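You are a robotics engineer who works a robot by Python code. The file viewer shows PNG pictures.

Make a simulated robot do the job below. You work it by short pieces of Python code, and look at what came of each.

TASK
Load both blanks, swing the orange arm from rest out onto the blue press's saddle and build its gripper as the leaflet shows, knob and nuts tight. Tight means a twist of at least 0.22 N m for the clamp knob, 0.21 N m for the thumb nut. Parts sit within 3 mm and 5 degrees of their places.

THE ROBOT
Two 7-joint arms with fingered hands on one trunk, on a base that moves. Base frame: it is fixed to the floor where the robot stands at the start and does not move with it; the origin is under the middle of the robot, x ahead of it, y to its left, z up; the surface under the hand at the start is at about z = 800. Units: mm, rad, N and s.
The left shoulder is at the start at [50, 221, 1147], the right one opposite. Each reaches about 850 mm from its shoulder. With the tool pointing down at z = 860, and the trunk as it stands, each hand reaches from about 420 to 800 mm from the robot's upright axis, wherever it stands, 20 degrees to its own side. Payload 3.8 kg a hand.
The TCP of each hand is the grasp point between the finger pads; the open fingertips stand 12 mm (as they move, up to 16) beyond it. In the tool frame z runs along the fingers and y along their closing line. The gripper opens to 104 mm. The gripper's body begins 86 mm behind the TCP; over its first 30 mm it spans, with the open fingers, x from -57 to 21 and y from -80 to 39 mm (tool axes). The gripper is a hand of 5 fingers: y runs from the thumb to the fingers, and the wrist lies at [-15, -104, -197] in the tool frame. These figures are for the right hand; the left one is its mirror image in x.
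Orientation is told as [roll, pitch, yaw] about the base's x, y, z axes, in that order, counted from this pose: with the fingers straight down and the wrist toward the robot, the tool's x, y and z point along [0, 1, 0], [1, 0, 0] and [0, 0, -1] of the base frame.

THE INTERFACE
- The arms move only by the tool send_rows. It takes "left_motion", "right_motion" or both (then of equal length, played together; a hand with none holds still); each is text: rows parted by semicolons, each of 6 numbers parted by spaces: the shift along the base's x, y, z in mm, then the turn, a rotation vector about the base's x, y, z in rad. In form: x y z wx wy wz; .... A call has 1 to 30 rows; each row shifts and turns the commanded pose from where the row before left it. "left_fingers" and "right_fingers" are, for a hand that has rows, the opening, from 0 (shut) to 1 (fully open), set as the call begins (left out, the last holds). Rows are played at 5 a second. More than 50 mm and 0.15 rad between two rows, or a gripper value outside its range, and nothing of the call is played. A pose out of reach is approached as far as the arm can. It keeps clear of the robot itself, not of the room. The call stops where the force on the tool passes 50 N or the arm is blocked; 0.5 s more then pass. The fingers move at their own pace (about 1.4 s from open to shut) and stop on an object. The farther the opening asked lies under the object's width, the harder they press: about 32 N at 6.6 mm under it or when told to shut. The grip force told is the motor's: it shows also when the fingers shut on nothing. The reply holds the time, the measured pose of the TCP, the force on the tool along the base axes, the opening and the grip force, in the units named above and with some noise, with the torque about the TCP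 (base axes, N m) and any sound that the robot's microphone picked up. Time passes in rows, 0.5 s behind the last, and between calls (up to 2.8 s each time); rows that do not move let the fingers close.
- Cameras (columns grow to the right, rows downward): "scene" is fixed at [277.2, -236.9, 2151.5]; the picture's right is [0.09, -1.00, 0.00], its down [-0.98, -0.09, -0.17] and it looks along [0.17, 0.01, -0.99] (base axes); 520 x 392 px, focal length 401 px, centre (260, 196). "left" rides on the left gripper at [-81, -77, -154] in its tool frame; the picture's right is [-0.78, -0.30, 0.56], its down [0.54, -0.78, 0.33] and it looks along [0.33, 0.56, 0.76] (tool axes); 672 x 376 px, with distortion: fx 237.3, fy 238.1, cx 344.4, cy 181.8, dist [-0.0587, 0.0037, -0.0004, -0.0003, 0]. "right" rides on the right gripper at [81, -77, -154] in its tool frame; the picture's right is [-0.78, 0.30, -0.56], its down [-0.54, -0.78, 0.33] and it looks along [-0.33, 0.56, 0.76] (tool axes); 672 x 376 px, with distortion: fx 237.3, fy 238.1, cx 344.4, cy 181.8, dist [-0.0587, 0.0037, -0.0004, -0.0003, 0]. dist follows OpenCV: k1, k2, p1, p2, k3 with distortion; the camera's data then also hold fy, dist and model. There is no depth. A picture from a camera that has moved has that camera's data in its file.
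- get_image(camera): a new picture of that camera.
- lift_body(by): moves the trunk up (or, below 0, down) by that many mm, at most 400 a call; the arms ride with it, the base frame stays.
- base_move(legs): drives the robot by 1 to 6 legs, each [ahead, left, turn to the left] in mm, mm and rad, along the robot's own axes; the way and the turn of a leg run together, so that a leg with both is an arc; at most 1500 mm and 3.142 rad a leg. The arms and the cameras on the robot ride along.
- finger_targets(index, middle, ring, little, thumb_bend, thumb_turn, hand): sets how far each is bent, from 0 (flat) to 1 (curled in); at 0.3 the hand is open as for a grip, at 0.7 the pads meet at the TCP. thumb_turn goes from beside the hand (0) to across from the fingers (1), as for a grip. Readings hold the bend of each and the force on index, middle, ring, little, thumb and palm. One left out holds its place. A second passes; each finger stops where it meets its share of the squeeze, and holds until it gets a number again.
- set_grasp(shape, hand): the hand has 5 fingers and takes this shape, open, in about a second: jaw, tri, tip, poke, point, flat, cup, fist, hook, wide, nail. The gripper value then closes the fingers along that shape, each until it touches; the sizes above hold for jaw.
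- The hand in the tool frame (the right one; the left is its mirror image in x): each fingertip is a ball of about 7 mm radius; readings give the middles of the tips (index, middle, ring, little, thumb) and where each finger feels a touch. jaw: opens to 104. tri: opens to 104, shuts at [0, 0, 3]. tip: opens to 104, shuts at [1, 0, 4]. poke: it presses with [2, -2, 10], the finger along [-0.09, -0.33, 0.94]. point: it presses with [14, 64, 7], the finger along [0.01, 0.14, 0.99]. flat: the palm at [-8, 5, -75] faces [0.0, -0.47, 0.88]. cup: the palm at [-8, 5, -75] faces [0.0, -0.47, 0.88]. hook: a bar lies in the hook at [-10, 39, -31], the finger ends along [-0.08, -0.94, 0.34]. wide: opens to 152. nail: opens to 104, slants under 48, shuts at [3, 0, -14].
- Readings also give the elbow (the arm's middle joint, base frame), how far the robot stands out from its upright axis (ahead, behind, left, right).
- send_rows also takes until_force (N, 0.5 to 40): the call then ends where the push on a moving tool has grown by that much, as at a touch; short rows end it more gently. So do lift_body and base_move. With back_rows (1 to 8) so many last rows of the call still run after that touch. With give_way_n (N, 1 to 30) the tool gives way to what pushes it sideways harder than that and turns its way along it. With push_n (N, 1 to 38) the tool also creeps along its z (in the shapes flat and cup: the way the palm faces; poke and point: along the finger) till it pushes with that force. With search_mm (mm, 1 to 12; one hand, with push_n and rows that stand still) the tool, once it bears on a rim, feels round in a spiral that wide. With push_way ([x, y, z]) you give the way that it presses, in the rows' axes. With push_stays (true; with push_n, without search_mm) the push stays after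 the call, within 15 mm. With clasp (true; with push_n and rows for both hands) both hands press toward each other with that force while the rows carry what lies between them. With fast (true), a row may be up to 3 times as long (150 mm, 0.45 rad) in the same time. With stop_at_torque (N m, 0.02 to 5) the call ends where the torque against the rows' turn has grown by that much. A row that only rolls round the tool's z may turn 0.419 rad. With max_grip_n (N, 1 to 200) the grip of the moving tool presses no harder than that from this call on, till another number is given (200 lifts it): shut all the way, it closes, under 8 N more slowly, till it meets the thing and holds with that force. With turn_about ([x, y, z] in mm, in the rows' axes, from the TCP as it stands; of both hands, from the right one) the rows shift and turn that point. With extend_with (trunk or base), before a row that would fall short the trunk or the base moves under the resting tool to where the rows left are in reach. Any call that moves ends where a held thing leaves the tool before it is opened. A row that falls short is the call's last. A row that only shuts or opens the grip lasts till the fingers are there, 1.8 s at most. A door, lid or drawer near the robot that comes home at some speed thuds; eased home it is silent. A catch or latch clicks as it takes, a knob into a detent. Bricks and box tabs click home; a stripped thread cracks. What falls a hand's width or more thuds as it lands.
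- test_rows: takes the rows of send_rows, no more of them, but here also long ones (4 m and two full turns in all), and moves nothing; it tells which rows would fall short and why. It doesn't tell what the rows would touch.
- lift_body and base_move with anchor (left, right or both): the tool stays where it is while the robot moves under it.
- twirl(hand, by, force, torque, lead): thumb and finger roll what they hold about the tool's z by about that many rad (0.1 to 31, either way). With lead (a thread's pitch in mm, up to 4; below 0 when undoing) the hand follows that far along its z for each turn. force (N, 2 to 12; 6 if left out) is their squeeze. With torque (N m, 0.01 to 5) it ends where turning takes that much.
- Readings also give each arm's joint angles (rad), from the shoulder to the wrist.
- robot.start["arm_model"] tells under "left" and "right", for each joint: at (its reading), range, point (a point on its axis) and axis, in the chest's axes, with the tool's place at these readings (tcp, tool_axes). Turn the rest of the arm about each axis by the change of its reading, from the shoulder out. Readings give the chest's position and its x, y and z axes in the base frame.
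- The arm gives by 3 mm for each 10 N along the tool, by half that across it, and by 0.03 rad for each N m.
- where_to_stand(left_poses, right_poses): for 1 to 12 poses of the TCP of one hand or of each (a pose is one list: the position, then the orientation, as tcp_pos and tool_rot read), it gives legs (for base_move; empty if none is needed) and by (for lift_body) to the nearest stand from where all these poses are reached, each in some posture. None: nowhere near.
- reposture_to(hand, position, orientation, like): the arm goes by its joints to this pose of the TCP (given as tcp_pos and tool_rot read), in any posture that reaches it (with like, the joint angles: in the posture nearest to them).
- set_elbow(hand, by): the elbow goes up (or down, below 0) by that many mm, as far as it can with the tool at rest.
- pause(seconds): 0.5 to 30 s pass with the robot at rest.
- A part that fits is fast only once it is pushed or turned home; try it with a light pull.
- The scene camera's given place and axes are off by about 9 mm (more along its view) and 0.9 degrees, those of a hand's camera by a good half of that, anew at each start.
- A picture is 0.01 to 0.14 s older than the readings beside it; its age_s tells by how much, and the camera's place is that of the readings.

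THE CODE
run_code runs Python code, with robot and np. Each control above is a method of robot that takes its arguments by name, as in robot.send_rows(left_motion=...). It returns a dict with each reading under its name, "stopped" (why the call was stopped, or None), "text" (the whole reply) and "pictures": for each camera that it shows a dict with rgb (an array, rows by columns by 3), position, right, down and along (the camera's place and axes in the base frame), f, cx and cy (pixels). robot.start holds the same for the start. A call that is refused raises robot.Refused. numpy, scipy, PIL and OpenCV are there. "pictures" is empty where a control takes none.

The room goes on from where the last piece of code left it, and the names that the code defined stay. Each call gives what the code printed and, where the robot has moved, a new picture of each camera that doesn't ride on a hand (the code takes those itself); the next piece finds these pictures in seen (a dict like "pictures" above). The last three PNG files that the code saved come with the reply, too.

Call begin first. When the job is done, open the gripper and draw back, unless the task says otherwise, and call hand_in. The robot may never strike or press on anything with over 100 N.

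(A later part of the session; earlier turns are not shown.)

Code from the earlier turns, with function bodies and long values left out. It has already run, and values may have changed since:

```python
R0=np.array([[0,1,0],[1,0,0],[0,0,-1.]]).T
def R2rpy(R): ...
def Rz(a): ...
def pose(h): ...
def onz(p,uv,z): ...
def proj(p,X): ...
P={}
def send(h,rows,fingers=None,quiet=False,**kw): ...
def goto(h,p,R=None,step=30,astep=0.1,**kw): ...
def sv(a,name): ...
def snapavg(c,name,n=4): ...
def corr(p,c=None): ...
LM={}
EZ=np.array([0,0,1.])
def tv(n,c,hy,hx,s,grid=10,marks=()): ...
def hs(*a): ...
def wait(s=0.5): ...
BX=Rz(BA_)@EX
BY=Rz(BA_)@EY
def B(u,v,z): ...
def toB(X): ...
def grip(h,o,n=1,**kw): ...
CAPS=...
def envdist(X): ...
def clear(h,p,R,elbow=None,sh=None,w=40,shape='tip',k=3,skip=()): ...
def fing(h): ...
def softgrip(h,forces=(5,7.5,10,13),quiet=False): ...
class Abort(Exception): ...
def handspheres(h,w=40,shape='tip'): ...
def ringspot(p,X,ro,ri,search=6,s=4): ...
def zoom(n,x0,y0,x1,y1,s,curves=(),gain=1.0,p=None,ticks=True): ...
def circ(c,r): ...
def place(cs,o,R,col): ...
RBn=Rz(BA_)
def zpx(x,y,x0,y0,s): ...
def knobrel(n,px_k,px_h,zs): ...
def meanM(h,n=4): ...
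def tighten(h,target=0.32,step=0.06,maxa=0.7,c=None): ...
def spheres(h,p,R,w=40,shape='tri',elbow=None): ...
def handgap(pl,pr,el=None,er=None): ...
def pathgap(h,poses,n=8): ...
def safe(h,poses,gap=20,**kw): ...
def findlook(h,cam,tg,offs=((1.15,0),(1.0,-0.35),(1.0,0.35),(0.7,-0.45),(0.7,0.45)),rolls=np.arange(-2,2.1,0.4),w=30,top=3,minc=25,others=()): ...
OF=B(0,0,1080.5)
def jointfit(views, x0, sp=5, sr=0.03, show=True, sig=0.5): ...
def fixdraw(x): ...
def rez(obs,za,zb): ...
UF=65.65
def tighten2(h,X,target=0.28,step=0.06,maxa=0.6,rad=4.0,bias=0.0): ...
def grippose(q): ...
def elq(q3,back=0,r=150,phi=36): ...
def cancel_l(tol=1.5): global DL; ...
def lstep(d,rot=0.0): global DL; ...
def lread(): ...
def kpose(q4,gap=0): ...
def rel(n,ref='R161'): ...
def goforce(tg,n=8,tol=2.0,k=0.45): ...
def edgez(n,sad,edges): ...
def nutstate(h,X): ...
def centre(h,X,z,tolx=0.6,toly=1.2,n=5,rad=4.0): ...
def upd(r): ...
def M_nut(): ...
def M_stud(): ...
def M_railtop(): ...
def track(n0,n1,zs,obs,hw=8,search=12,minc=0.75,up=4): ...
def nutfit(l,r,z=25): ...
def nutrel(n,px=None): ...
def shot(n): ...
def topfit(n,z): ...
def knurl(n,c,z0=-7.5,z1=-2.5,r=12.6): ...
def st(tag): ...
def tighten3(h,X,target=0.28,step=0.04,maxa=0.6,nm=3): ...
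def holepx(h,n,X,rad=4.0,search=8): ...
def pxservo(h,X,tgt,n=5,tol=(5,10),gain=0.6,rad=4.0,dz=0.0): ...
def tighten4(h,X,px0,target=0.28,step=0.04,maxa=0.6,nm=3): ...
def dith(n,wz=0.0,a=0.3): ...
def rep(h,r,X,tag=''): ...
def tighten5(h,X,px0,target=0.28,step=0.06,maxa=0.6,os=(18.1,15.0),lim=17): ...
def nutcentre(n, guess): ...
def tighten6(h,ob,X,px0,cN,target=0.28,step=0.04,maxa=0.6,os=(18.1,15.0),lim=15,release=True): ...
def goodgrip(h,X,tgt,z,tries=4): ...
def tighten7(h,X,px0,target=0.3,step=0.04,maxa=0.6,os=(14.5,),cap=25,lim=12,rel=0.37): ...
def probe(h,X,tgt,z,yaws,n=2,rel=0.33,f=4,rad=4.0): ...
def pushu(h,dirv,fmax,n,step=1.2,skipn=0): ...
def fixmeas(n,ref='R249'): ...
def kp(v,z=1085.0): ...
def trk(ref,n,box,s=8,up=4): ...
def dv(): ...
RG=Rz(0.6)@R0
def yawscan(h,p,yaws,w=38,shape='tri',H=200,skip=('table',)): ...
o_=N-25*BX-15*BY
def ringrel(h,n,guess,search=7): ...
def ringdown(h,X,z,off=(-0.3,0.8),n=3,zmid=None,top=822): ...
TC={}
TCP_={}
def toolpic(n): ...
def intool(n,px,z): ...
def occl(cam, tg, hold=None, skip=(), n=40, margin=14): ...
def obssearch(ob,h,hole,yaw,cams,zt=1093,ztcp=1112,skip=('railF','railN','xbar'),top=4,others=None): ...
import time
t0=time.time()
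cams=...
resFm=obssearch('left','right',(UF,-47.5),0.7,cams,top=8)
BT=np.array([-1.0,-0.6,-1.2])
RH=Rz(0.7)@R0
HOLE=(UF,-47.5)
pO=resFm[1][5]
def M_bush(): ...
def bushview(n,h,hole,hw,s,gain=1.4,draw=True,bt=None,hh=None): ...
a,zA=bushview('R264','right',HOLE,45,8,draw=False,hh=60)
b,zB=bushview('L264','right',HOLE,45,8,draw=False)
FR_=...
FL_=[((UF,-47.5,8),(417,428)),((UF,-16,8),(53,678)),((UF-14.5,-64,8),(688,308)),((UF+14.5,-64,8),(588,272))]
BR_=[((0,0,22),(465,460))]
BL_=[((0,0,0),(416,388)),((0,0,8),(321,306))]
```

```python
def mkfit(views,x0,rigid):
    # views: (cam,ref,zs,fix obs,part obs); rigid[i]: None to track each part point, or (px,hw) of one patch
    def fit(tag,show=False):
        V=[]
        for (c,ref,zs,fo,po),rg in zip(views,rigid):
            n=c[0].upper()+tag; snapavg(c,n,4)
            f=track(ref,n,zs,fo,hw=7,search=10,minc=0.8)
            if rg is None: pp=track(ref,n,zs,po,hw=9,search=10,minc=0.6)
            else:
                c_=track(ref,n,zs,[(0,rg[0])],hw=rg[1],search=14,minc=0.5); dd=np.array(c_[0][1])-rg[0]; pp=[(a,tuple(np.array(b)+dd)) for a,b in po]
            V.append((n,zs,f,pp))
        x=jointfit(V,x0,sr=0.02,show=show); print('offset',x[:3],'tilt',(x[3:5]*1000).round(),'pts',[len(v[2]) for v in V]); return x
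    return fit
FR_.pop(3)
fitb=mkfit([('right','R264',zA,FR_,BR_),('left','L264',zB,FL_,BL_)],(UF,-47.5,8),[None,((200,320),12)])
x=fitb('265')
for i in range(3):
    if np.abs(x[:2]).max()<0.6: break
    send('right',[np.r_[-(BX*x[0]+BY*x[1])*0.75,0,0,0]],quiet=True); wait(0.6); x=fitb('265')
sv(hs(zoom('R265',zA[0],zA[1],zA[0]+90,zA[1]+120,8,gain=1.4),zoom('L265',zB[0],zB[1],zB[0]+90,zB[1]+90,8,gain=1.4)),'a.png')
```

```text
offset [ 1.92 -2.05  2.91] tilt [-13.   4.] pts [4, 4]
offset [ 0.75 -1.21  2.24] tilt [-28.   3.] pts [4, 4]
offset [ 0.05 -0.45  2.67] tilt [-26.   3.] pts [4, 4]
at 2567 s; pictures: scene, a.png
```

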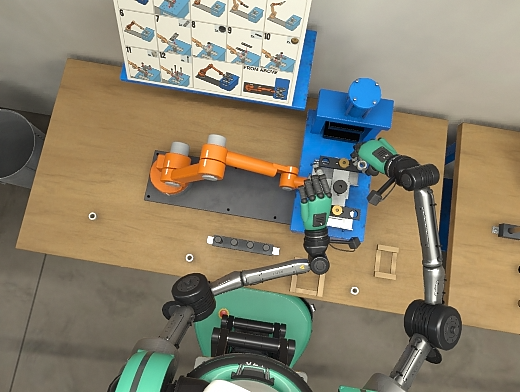

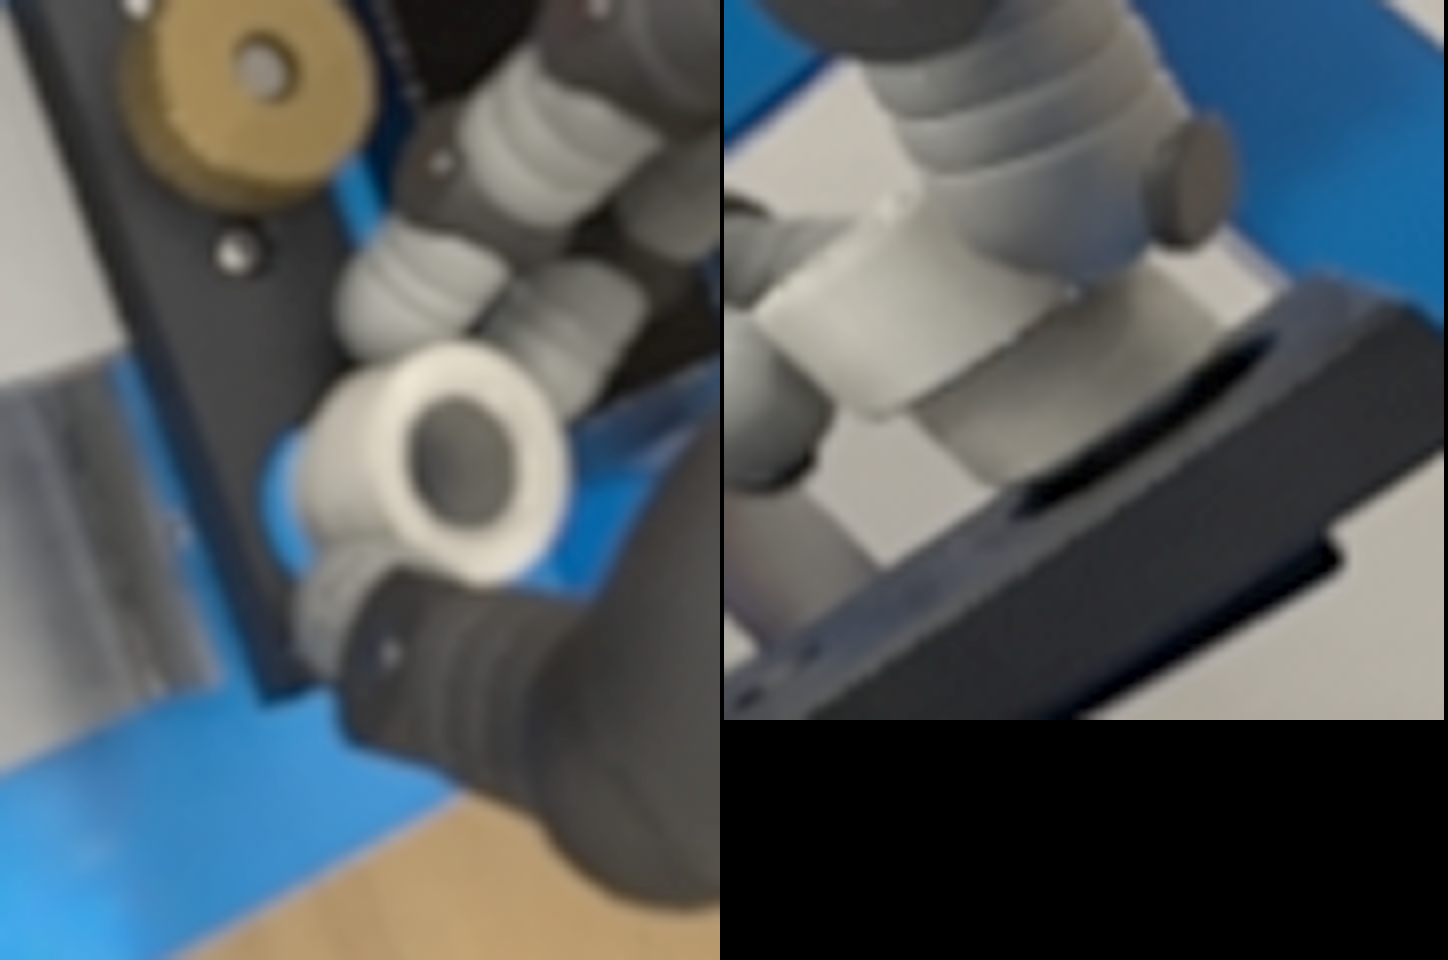

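```python
def lower(h,total,step=1.3,fz=1.3,fl=3.0,ob=None,zs=None,n0=None):
    d=0; ims=[]
    while d<total-1e-6:
        s_=min(step,total-d); send(h,[np.r_[0,0,-s_,0,0,0]],quiet=True); d+=s_; r=wait(0.6); F_=RBn.T@r[h+'_mean force']
        print('down %.1f'%d,toB(pose(h)[0]),'F',F_,'w',r[h+'_width'])
        if F_[2]>fz or np.linalg.norm(F_[:2])>fl: return False,d
    return True,d
ok,d=lower('right',10.5)
snapavg('right','R266',3); snapavg('left','L266',3)
sv(hs(zoom('R266',zA[0],zA[1],zA[0]+90,zA[1]+120,8,gain=1.4),zoom('L266',zB[0],zB[1],zB[0]+90,zB[1]+90,8,gain=1.4)),'a.png')
```

```text
down 1.3 [  62.09  -42.85 1114.3 ] F [-0.17 -0.28 -0.15] w 19.0
down 2.6 [  63.23  -43.58 1112.6 ] F [0.11 0.29 0.18] w 19.8
down 3.9 [  63.43  -43.57 1111.2 ] F [-0.18 -0.27  0.28] w 19.1
down 5.2 [  62.65  -43.92 1110.8 ] F [-0.48 -0.71 -0.29] w 18.8
down 6.5 [  62.22  -43.44 1108.7 ] F [-0.53 -0.38 -0.25] w 18.7
down 7.8 [  63.07  -42.59 1107.6 ] F [-0.6  -1.28  0.71] w 18.7
down 9.1 [  62.22  -41.74 1105.7 ] F [-0.97 -0.9   0.26] w 16.8
down 10.4 [  62.39  -42.83 1104.5 ] F [ 0.09 -0.05  0.85] w 13.7
down 10.5 [  62.49  -42.92 1104.5 ] F [ 0.45 -0.05  0.94] w 13.7
at 2577 s; pictures: scene, a.png
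```

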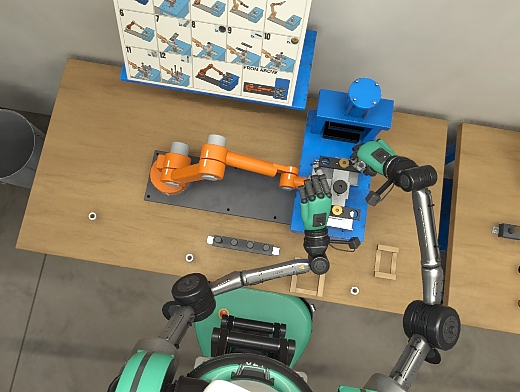

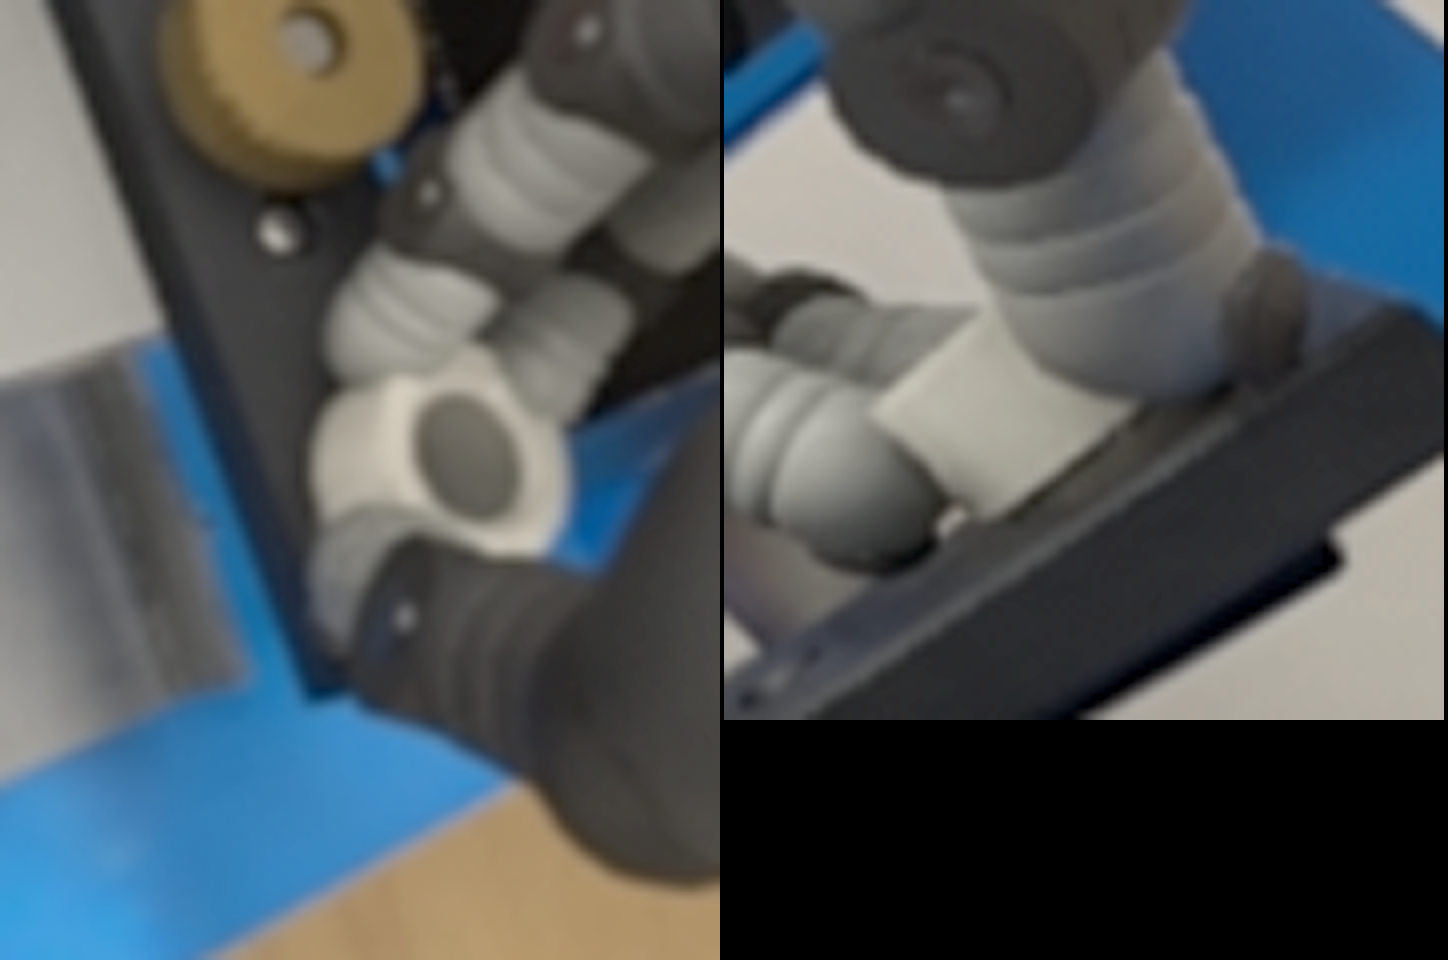

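```python
fing('right'); grip('right',0.22,n=3); grip('right',0.32,n=3); fing('right')
snapavg('right','R267',3); snapavg('left','L267',3)
sv(hs(zoom('R267',zA[0],zA[1],zA[0]+90,zA[1]+120,8,gain=1.4),zoom('L267',zB[0],zB[1],zB[0]+90,zB[1]+90,8,gain=1.4)),'a.png')
```

```text
right w 13.7 g 6.4 ff [1.3, 3.7, 0.1, 0.0, 4.9, 0.0] tips [[9.4, 10.0, 3.0], [-8.9, 13.3, 3.7], [0.6, -13.9, 2.0]] F [0.45, -0.08, 0.94] M [0.0, -0.02, -0.04] right_touch=[[7.0, 8.0, 2.9], [-5.9, 12.6, 7.6], None, None, [0.5, -12.3, 3.3]]
right w 33.5 g 0.1 ff [0.0, 0.0, 0.1, 0.1, 0.0, 0.1] tips [[8.1, 23.1, 3.7], [-8.0, 24.3, 4.3], [0.5, -24.3, 2.8]] F [-0.03, -0.09, 0.31] M [-0.01, 0.02, 0.0]
at 2580 s; pictures: scene, a.png
```

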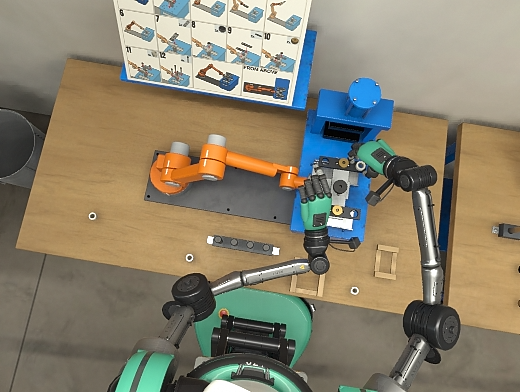

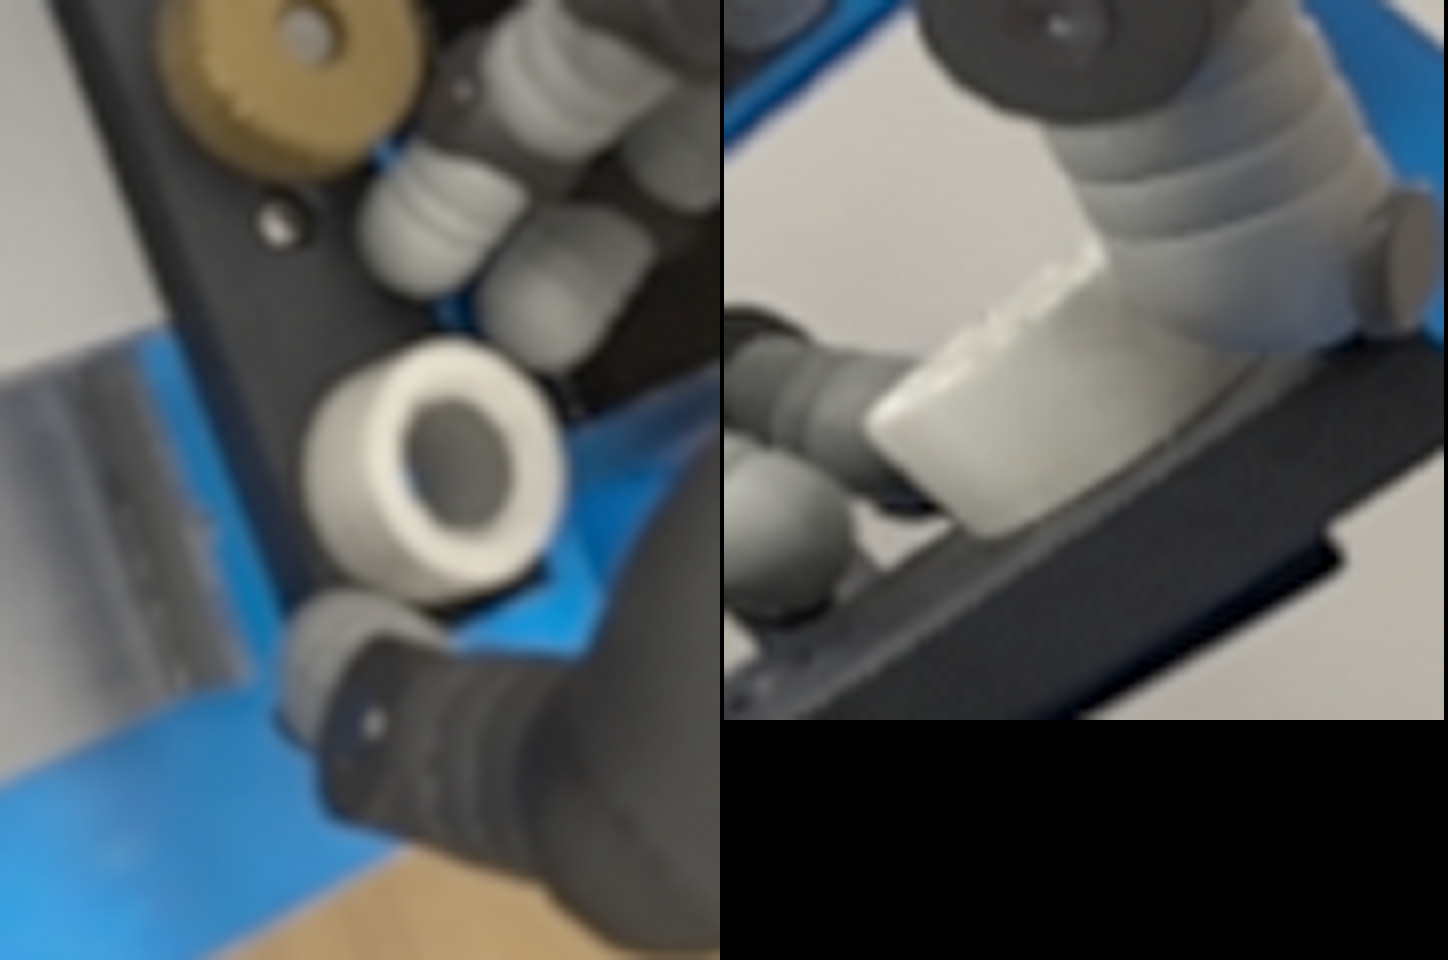

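```python
send('right',[np.r_[0,0,8,0,0,0]]*7,quiet=True,until_force=3)
CAPS['bushFm']=(np.array([UF,-47.5,1090.]),np.array([UF,-47.5,1091.]),13)
safe('left',[(pO[0]+np.array([-40,80,30]),pO[1])],w=44,shape='tip',gap=30)
RG=Rz(1.0)@R0; N=LM['bush2'].copy(); N[2]=822
safe('right',[(B(20,-120,1175),RH),(np.array([330,-620,1160.]),RG),(np.r_[N[:2]+[20,-10],1020],RG),(np.r_[N[:2],862],RG)],w=38)
grip('right',0.37,n=2)
def ringpx(h,n,guess,search=7):
    snapavg(h,n,3); p=corr(n); mx,X=ringspot(p,np.array(guess,float),12.5,6.8,search); px=proj(p,X); t,R=pose(h); o=intool(n,px,t[2]-X[2]); print(n,'score %.2f'%mx,'ring',X,'in tool',o,'t',t); return X,o
X,o=ringpx('right','R268',N,9)
sv(hs(tv('R268',X,25,25,10,marks=[(X[0],X[1],0,6.8)]),P['R268']['rgb']),'a.png')
```

```text
hand gap (106, 'finger', 'finger')
left [ 479.6 -282.9 1195.9] elbow [172.1, -7.3, 1095.5] [(75, 'o_wr', 'thumb'), (85, 'o_fore', 'thumb')]
hand gap (129, 'cam', 'finger')
right [ 518.2 -569.8 1177.3] elbow [145.1, -697.5, 1248.5] [(86, 'bushFm', 'finger'), (93, 'railF', 'finger')]
right [ 330.9 -618.7 1158.7] elbow [-39.8, -772.3, 1350.6] [(125, 'railN', 'finger'), (159, 'xbar', 'finger')]
right [ 248.7 -583.1 1019.4] elbow [-65.0, -761.3, 1388.3] [(121, 'bed', 'finger'), (122, 'body', 'finger')]
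right [ 232.  -573.6  861.4] elbow [-28.2, -768.0, 1283.1] [(77, 'table', 'finger'), (85, 'bed', 'knuckle')]
R268 score 0.90 ring [ 228.92 -571.37  822.  ] in tool [ 3.48 -1.15 38.8 ] t [ 230.6 -573.5  860.8]
at 2591 s; pictures: scene, a.png
```

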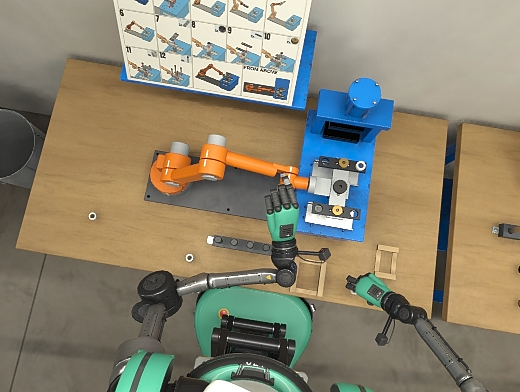

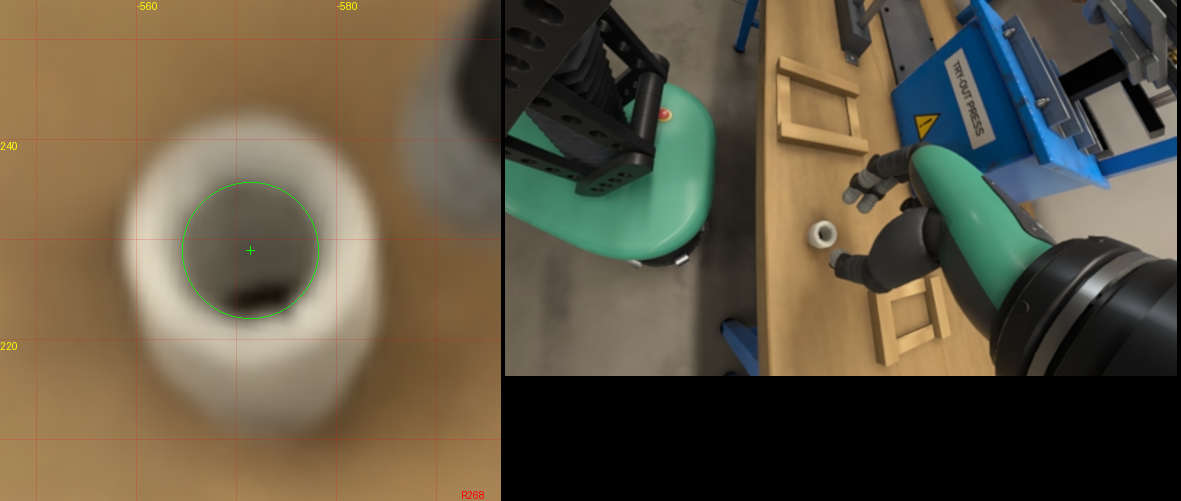

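```python
def ringdown(h,X,o,z,off,zmid=None,n=3,spot=None):
    spot=spot or ringpx
    for zz in ([zmid] if zmid else [])+[z]:
        t,R=pose(h); d=np.r_[(R@np.r_[o[:2]-off,0])[:2]*0.9,zz-t[2]]; k=max(1,int(np.ceil(abs(d[2])/4)))
        r=send(h,[np.r_[d/k,0,0,0]]*k,quiet=True,until_force=3); wait(0.6); X,o=spot(h,'tmp',X,5)
        if r['stopped']: raise Abort('touch')
    for i in range(n):
        t,R=pose(h); e=o[:2]-off
        if np.abs(e).max()<0.9 and abs(t[2]-z)<1.4: break
        send(h,[np.r_[(R@np.r_[e,0])[:2]*0.7,(z-t[2])*0.5,0,0,0]],quiet=True); wait(0.6); X,o=spot(h,'tmp',X,5)
    return X,o
def pickbush(h,X,o,off,tag):
    X,o=ringdown(h,X,o,820.5,np.array(off),zmid=840); snapavg(h,tag+'a',3)
    grip(h,0.3,n=2,max_grip_n=3); softgrip(h,(3,4,5.5)); snapavg(h,tag+'b',3); dzb=822-pose(h)[0][2]
    send(h,[np.r_[0,0,4,0,0,0]]*6,quiet=True); wait(0.6); fing(h)
    t,R=pose(h); X,o=ringpx(h,tag+'c',t+EZ*dzb,5)
    b=(305,185,385,265) if h=='right' else (300,190,380,270)
    sv(hs(*[zoom(tag+k,*b,7,gain=1.3) for k in 'abc']),'a.png'); return o
BT=pickbush('right',X,o,(-1.0,-0.6),'R269')
```

```text
tmp score 0.88 ring [ 227.36 -571.81  822.  ] in tool [-0.95 -0.81 20.1 ] t [ 227.2 -571.2  842.1]
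tmp score 0.79 ring [ 227.41 -573.39  822.  ] in tool [-0.31 -1.28 -2.7 ] t [ 227.4 -571.3  819.3]
right w 17.7 g 4.3 ff [1.3, 2.7, 0.0, 0.1, 4.0, 0.0] tips [[8.6, 14.4, 4.3], [-9.4, 15.4, 4.4], [-0.4, -18.6, 2.5]] F [-0.13, -0.31, -0.37] M [-0.01, 0.0, 0.0] right_touch=[[5.1, 10.6, 3.8], [-7.5, 12.0, 3.9], None, None, [-0.6, -12.5, 3.0]]
right w 17.8 g 4.2 ff [1.3, 2.9, 0.0, 0.0, 4.2, 0.0] tips [[9.4, 14.3, 3.6], [-9.4, 15.4, 4.4], [-0.4, -18.6, 2.5]] F [-0.04, 0.17, -0.02] M [-0.01, 0.04, 0.02] right_touch=[[5.0, 10.3, 4.2], [-7.0, 11.0, 4.8], None, None, [-0.8, -12.6, 2.6]]
R269c score 0.46 ring [ 228.95 -572.29  845.9 ] in tool [-1.97 -0.95 -2.6 ] t [ 227.4 -570.7  843.3]
at 2602 s; pictures: scene, a.png
```

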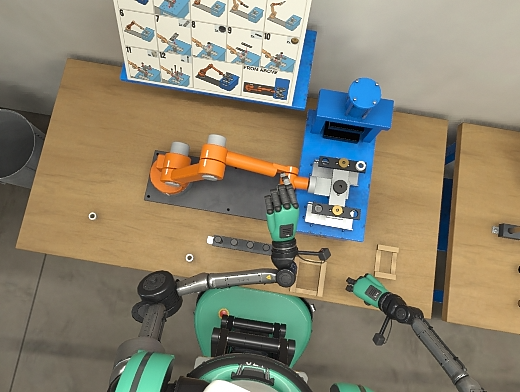

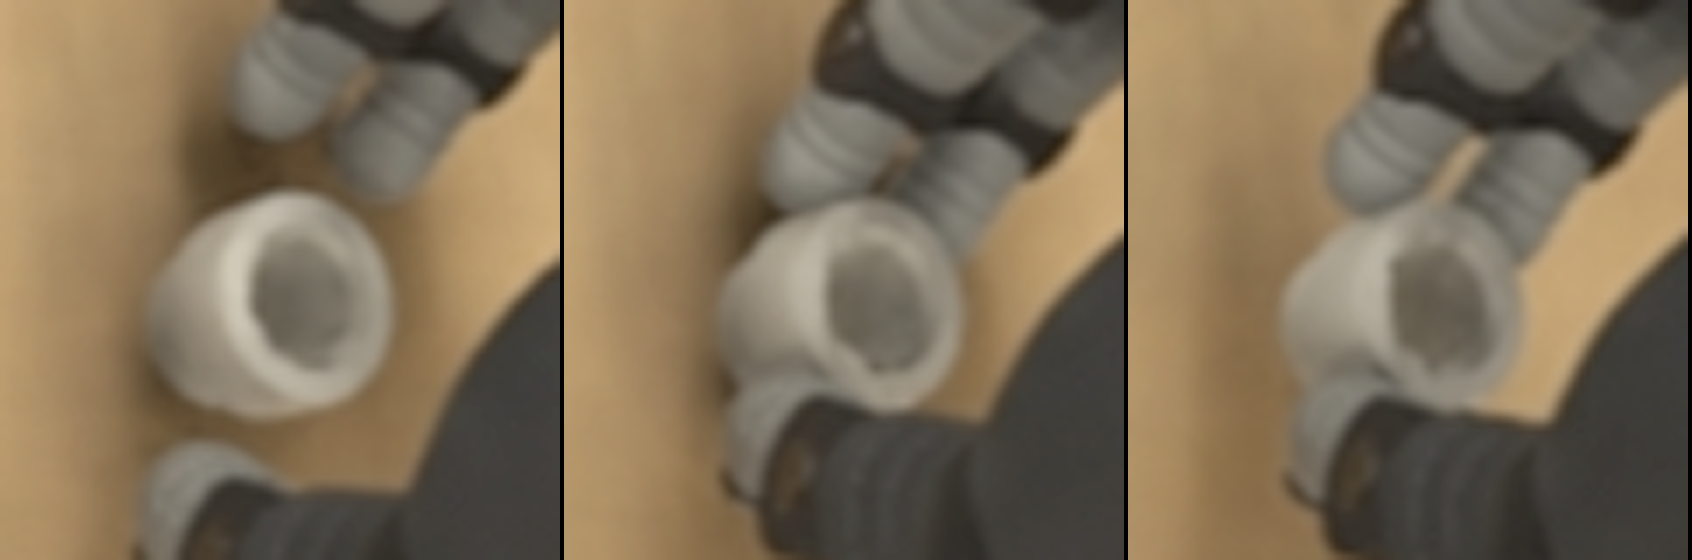

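```python
RH=Rz(0.7)@R0; HOLE=(-UF,-47.5)
cams=[(u,v,z) for (u,v) in[(-190,-20),(-190,-50),(-180,20),(-160,50),(-150,90),(-200,0)] for z in(1120,1140)]
resNm=obssearch('left','right',HOLE,0.7,cams,top=6)
safe('right',[(np.r_[N[:2]+[20,-10],1020],RG),(np.array([330,-600,1160.]),RG),(B(HOLE[0],HOLE[1]+1,1150),RH)],w=22,gap=30)
```

```text
(127, (-190, -50, 1120), (26.3, 'thumb'), (41, 'railN', 'thumb'), 54) [ -57.65   78.88 1165.6 ] [ 0.65 -1.2  -0.31]
(130, (-190, -20, 1120), (29.9, 'thumb'), (36, 'railN', 'thumb'), 49) [ -35.19   86.91 1148.46] [ 0.72 -0.98 -0.5 ]
(133, (-190, -50, 1140), (22.7, 'thumb'), (49, 'railN', 'thumb'), 45) [ -50.24   75.4  1170.82] [ 0.66 -1.05 -0.33]
(136, (-190, -20, 1140), (27.2, 'thumb'), (48, 'railN', 'thumb'), 38) [ -30.24   81.72 1158.34] [ 0.76 -0.82 -0.55]
(136, (-180, 20, 1120), (27.1, 'nutN'), (38, 'o_fl', 'thumb'), 50) [   0.56   64.49 1160.33] [ 0.51 -1.23 -0.72]
(138, (-160, 50, 1120), (19.5, 'nutN'), (27, 'knob', 'thumb'), 37) [  21.02   18.1  1169.21] [ 0.14 -1.38 -0.82]
hand gap (99, 'cam', 'finger')
right [ 249.3 -583.8 1020. ] elbow [-62.7, -761.4, 1390.2] [(125, 'bed', 'knuckle'), (126, 'body', 'finger')]
right [ 328.4 -598.8 1160.3] elbow [-33.1, -767.9, 1344.6] [(121, 'railN', 'finger'), (152, 'xbar', 'finger')]
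right [ 442.4 -491.1 1149.3] elbow [100.9, -716.9, 1225.2] [(47, 'nutN', 'finger'), (53, 'stA', 'finger')]
at 2608 s; pictures: scene
```

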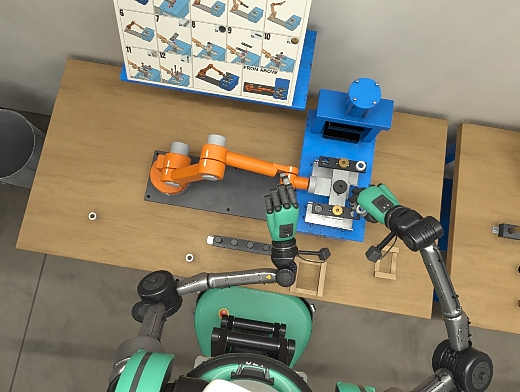

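```python
pO=resNm[0][5]
safe('left',[(pO[0]+np.array([-10,30,25]),pO[1]),pO],w=44,shape='tip',gap=30)
BT=np.array([-1.5,-0.8,-2.0])
goto('right',B(HOLE[0],HOLE[1]+1.5,1088.5+22+7)-RH@BT,RH,step=6,until_force=3,quiet=True); wait(0.6); fing('right')
snapavg('right','R270',4); snapavg('left','L270',4)
a,zA=bushview('R270','right',HOLE,45,8,draw=False,hh=60); b,zB=bushview('L270','right',HOLE,70,6,draw=False,hh=75)
sv(hs(a,b),'a.png')
```

```text
hand gap (54, 'finger', 'finger')
left [ 444.3 -337.1 1191.3] elbow [173.4, -57.7, 1097.1] [(76, 'railN', 'thumb'), (96, 'o_wr', 'thumb')]
left [ 454.2 -365.5 1166.1] elbow [172.5, -86.2, 1101.4] [(40, 'railN', 'thumb'), (64, 'nutN', 'thumb')]
right w 15.9 g 3.4 ff [0.9, 3.1, 0.1, 0.0, 3.7, 0.0] tips [[9.1, 14.5, 4.4], [-9.4, 15.4, 4.4], [-0.3, -19.3, 2.9]] F [-0.08, 0.19, 0.15] M [0.02, 0.02, 0.02] right_touch=[[5.8, 9.4, 3.8], [-5.5, 10.9, 3.9], None, None, [-1.0, -13.4, 4.5]]
R270 zoom (np.int64(293), np.int64(171), 8)
L270 zoom (np.int64(486), np.int64(105), 6)
at 2612 s; pictures: scene, a.png
```

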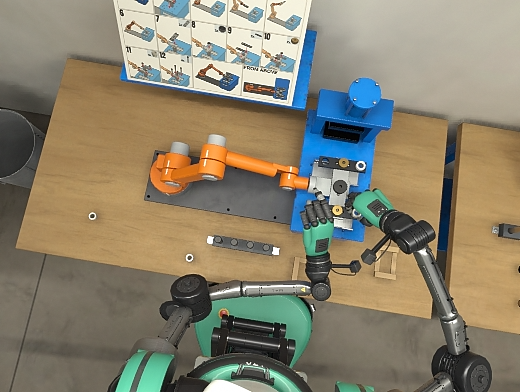

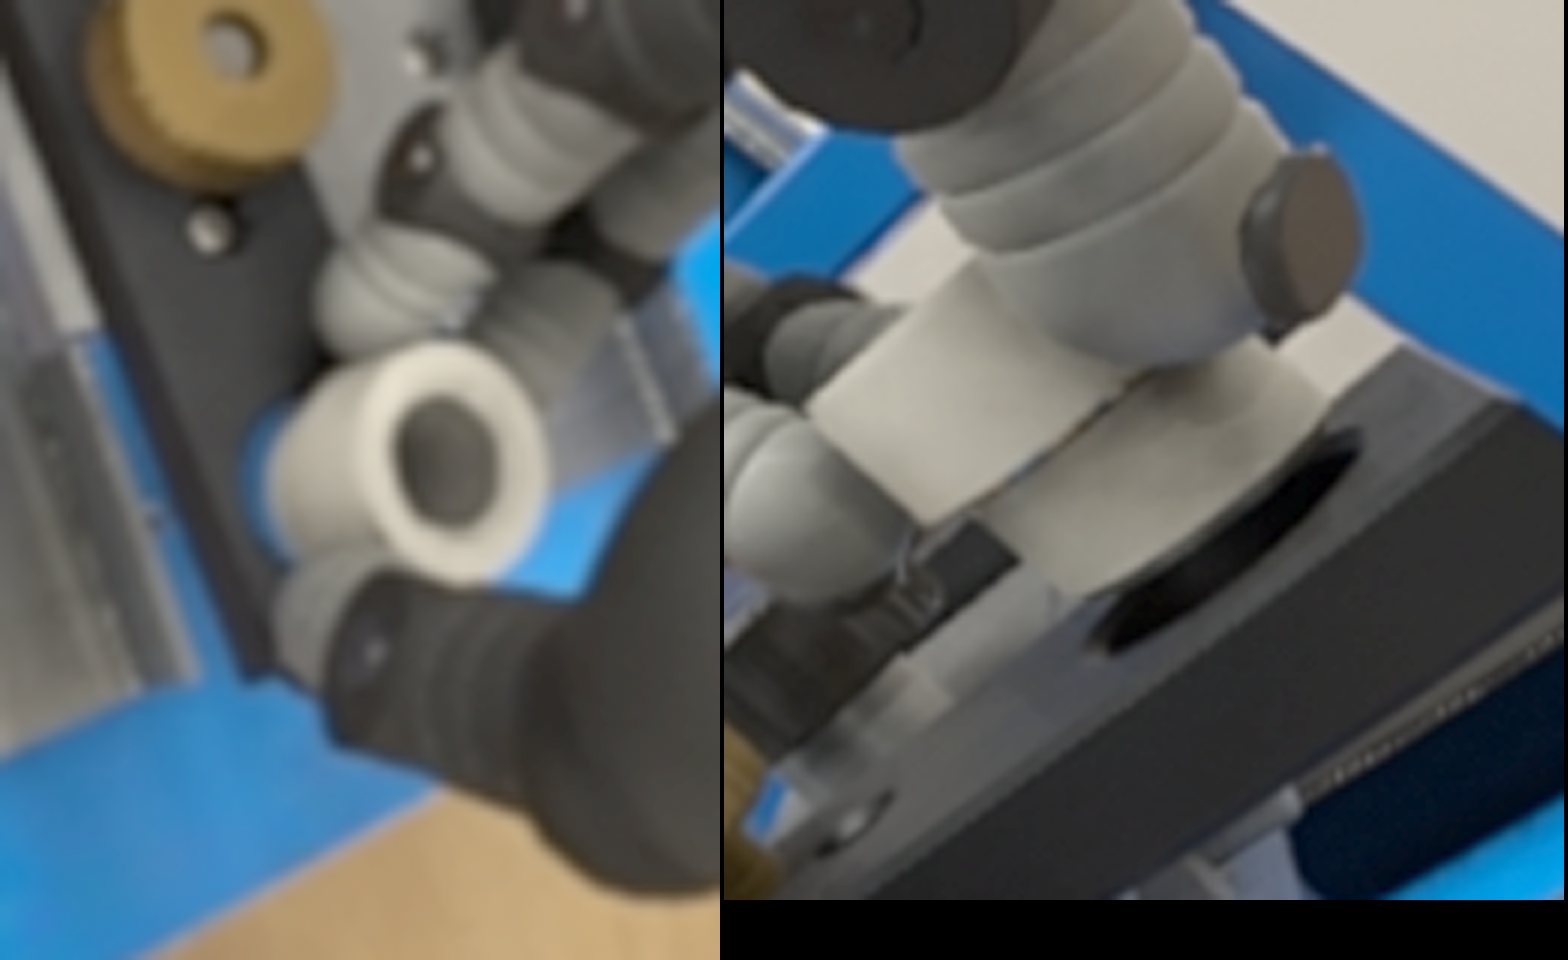

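```python
U_=-UF
FR_=[((U_,0,24.5),(235,47)),((U_,-16,8),(213,228)),((U_-14.5,-64,0),(240,680)),(((U_-14.5,-60,8),(U_-14.5,10,8)),(132,320))]
FL_=[((U_,-47.5,8),(504,545)),((U_,-16,8),(130,823)),((U_-14.5,-64,8),(791,403)),((U_+14.5,-64,8),(679,345))]
BR_=[((0,0,22),(446,460))]; BL_=[((0,0,0),(479,497)),((0,0,8),(382,408))]
fitb=mkfit([('right','R270',zA,FR_,BR_),('left','L270',zB,FL_,BL_)],(U_,-47.5,8),[None,((220,440),16)])
x=fitb('271',show=True)
def align(h,fitb,x,tag,tol=0.55,n=4):
    for i in range(n):
        if np.abs(x[:2]).max()<tol: break
        send(h,[np.r_[-(BX*x[0]+BY*x[1])*0.8,0,0,0]],quiet=True); wait(0.6); x=fitb(tag)
    return x
if np.abs(x[:2]).max()<4: x=align('right',fitb,x,'271')
def two(r,l,hwB=140,hhB=150): return hs(zoom(r,zA[0],zA[1],zA[0]+90,zA[1]+120,8,gain=1.4),zoom(l,zB[0],zB[1],min(zB[0]+hwB,672),min(zB[1]+hhB,376),zB[2],gain=1.4))
sv(two('R271','L271'),'a.png')
```

```text
part at [-65.89 -49.47  11.42] offset [-0.24 -1.97  3.42] +- [0.81 0.19 0.22] rot mrad [11.23  1.7   0.  ] +- [14.82 19.57 20.  ] 
 cam shifts [array([ 0.01, -1.77, -0.37]), array([ 0.38, -0.53, -1.44])] res [ 0.2  0.2  0.6 -0.3 -1.2 -0.1 -0.3  0.1  0.3 -0.9  0.6 -0.1 -0.9 -0.2  0.   1.5  0.   0.3 -0.5 -0.4  0.7]
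offset [-0.24 -1.97  3.42] tilt [11.  2.] pts [4, 4]
offset [ 0.76 -0.49  2.89] tilt [6. 3.] pts [4, 4]
offset [-0.15  0.27  3.12] tilt [9. 3.] pts [4, 4]
at 2614 s; pictures: scene, a.png
```

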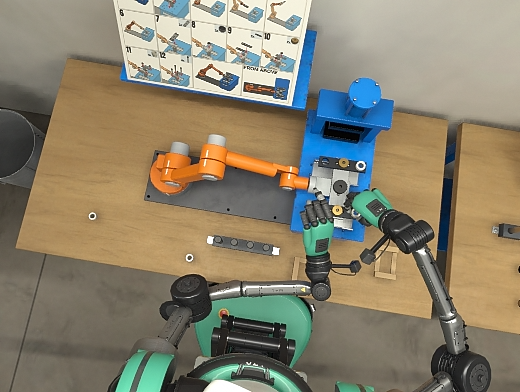

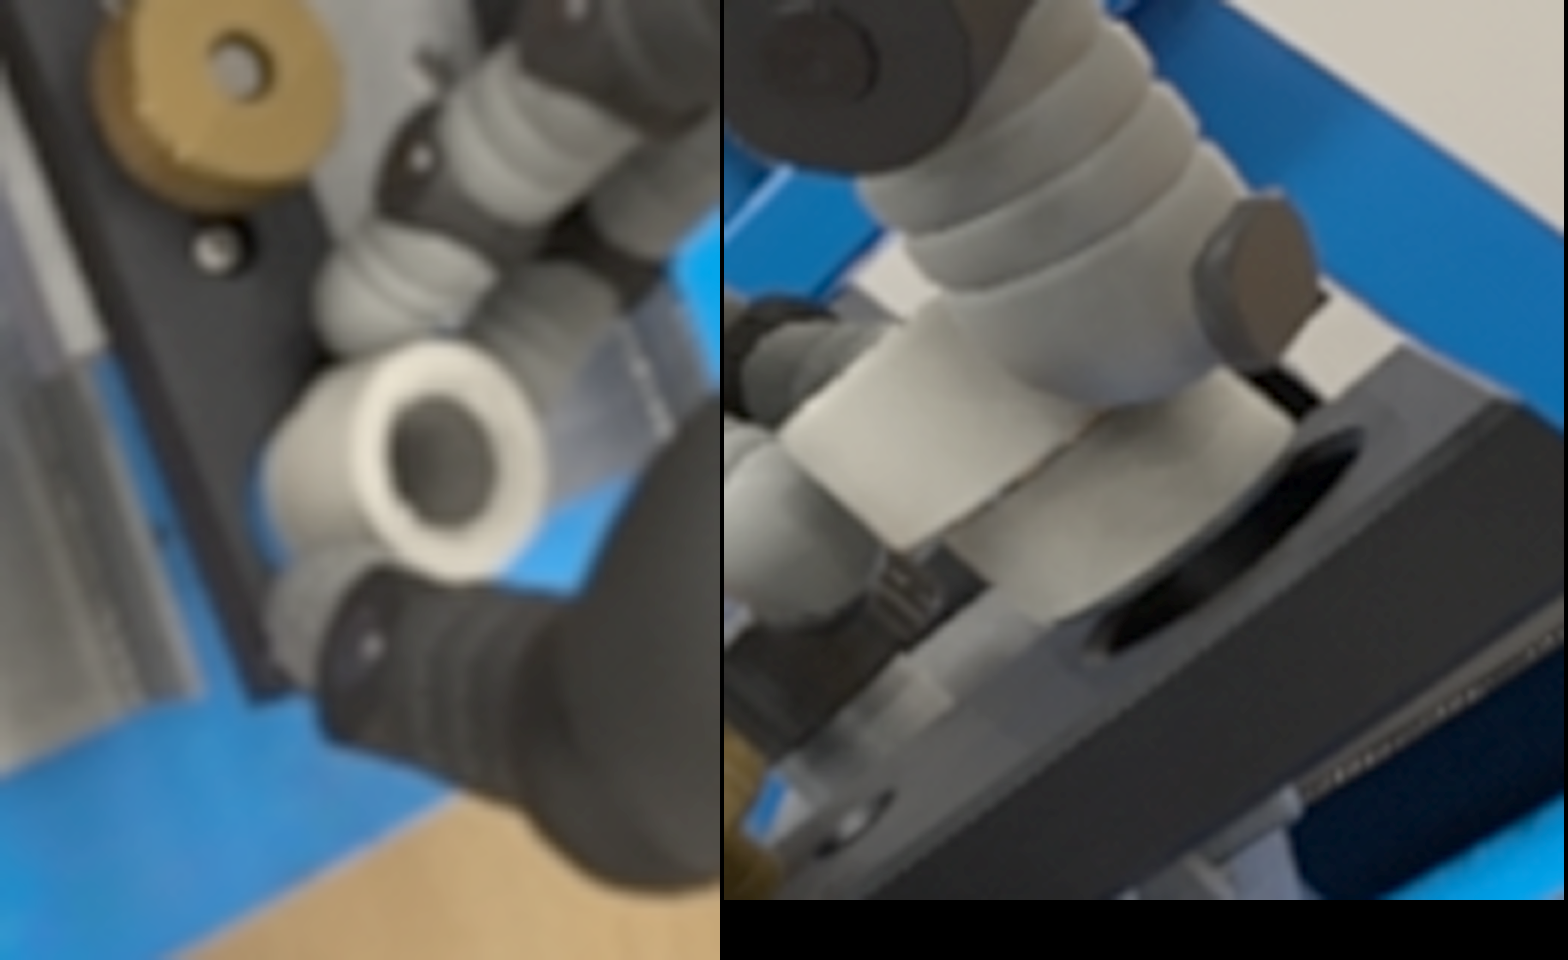

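```python
ok,d=lower('right',9.0,step=1.5)
snapavg('left','L272',3); a=zoom('L272',zB[0],zB[1],zB[0]+140,zB[1]+150,4,gain=1.4)
if ok or d>6.5:
    grip('right',0.22,n=3); grip('right',0.32,n=3); fing('right')
snapavg('right','R273',3); snapavg('left','L273',3)
sv(hs(two('R273','L273'),a),'a.png')
```

```text
down 1.5 [ -67.57  -42.54 1114.  ] F [ 0.02 -0.11  0.27] w 16.1
down 3.0 [ -67.91  -43.46 1112.6 ] F [-0.35  0.35 -0.52] w 16.7
down 4.5 [ -69.12  -41.63 1111.  ] F [ 0.02 -0.09  0.03] w 17.9
down 6.0 [ -68.37  -42.48 1108.9 ] F [ 0.09 -0.65  1.18] w 16.6
down 7.5 [ -69.72  -41.76 1108.6 ] F [ 0.13 -0.26 -0.21] w 16.1
down 9.0 [ -68.26  -42.68 1106.4 ] F [-0.17  0.11 -0.21] w 16.1
right w 29.9 g 0.1 ff [0.1, 0.0, 0.0, 0.0, 0.0, 0.0] tips [[9.9, 23.7, 3.9], [-8.1, 23.5, 4.9], [0.5, -24.0, 3.1]] F [-0.18, -0.16, -0.15] M [0.0, -0.02, 0.04]
at 2624 s; pictures: scene
```

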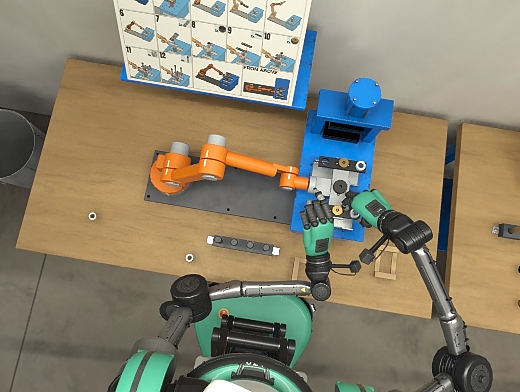

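```python
sv(two('R273','L273'),'b.png')
```

```text
at 2624 s; pictures: b.png
```

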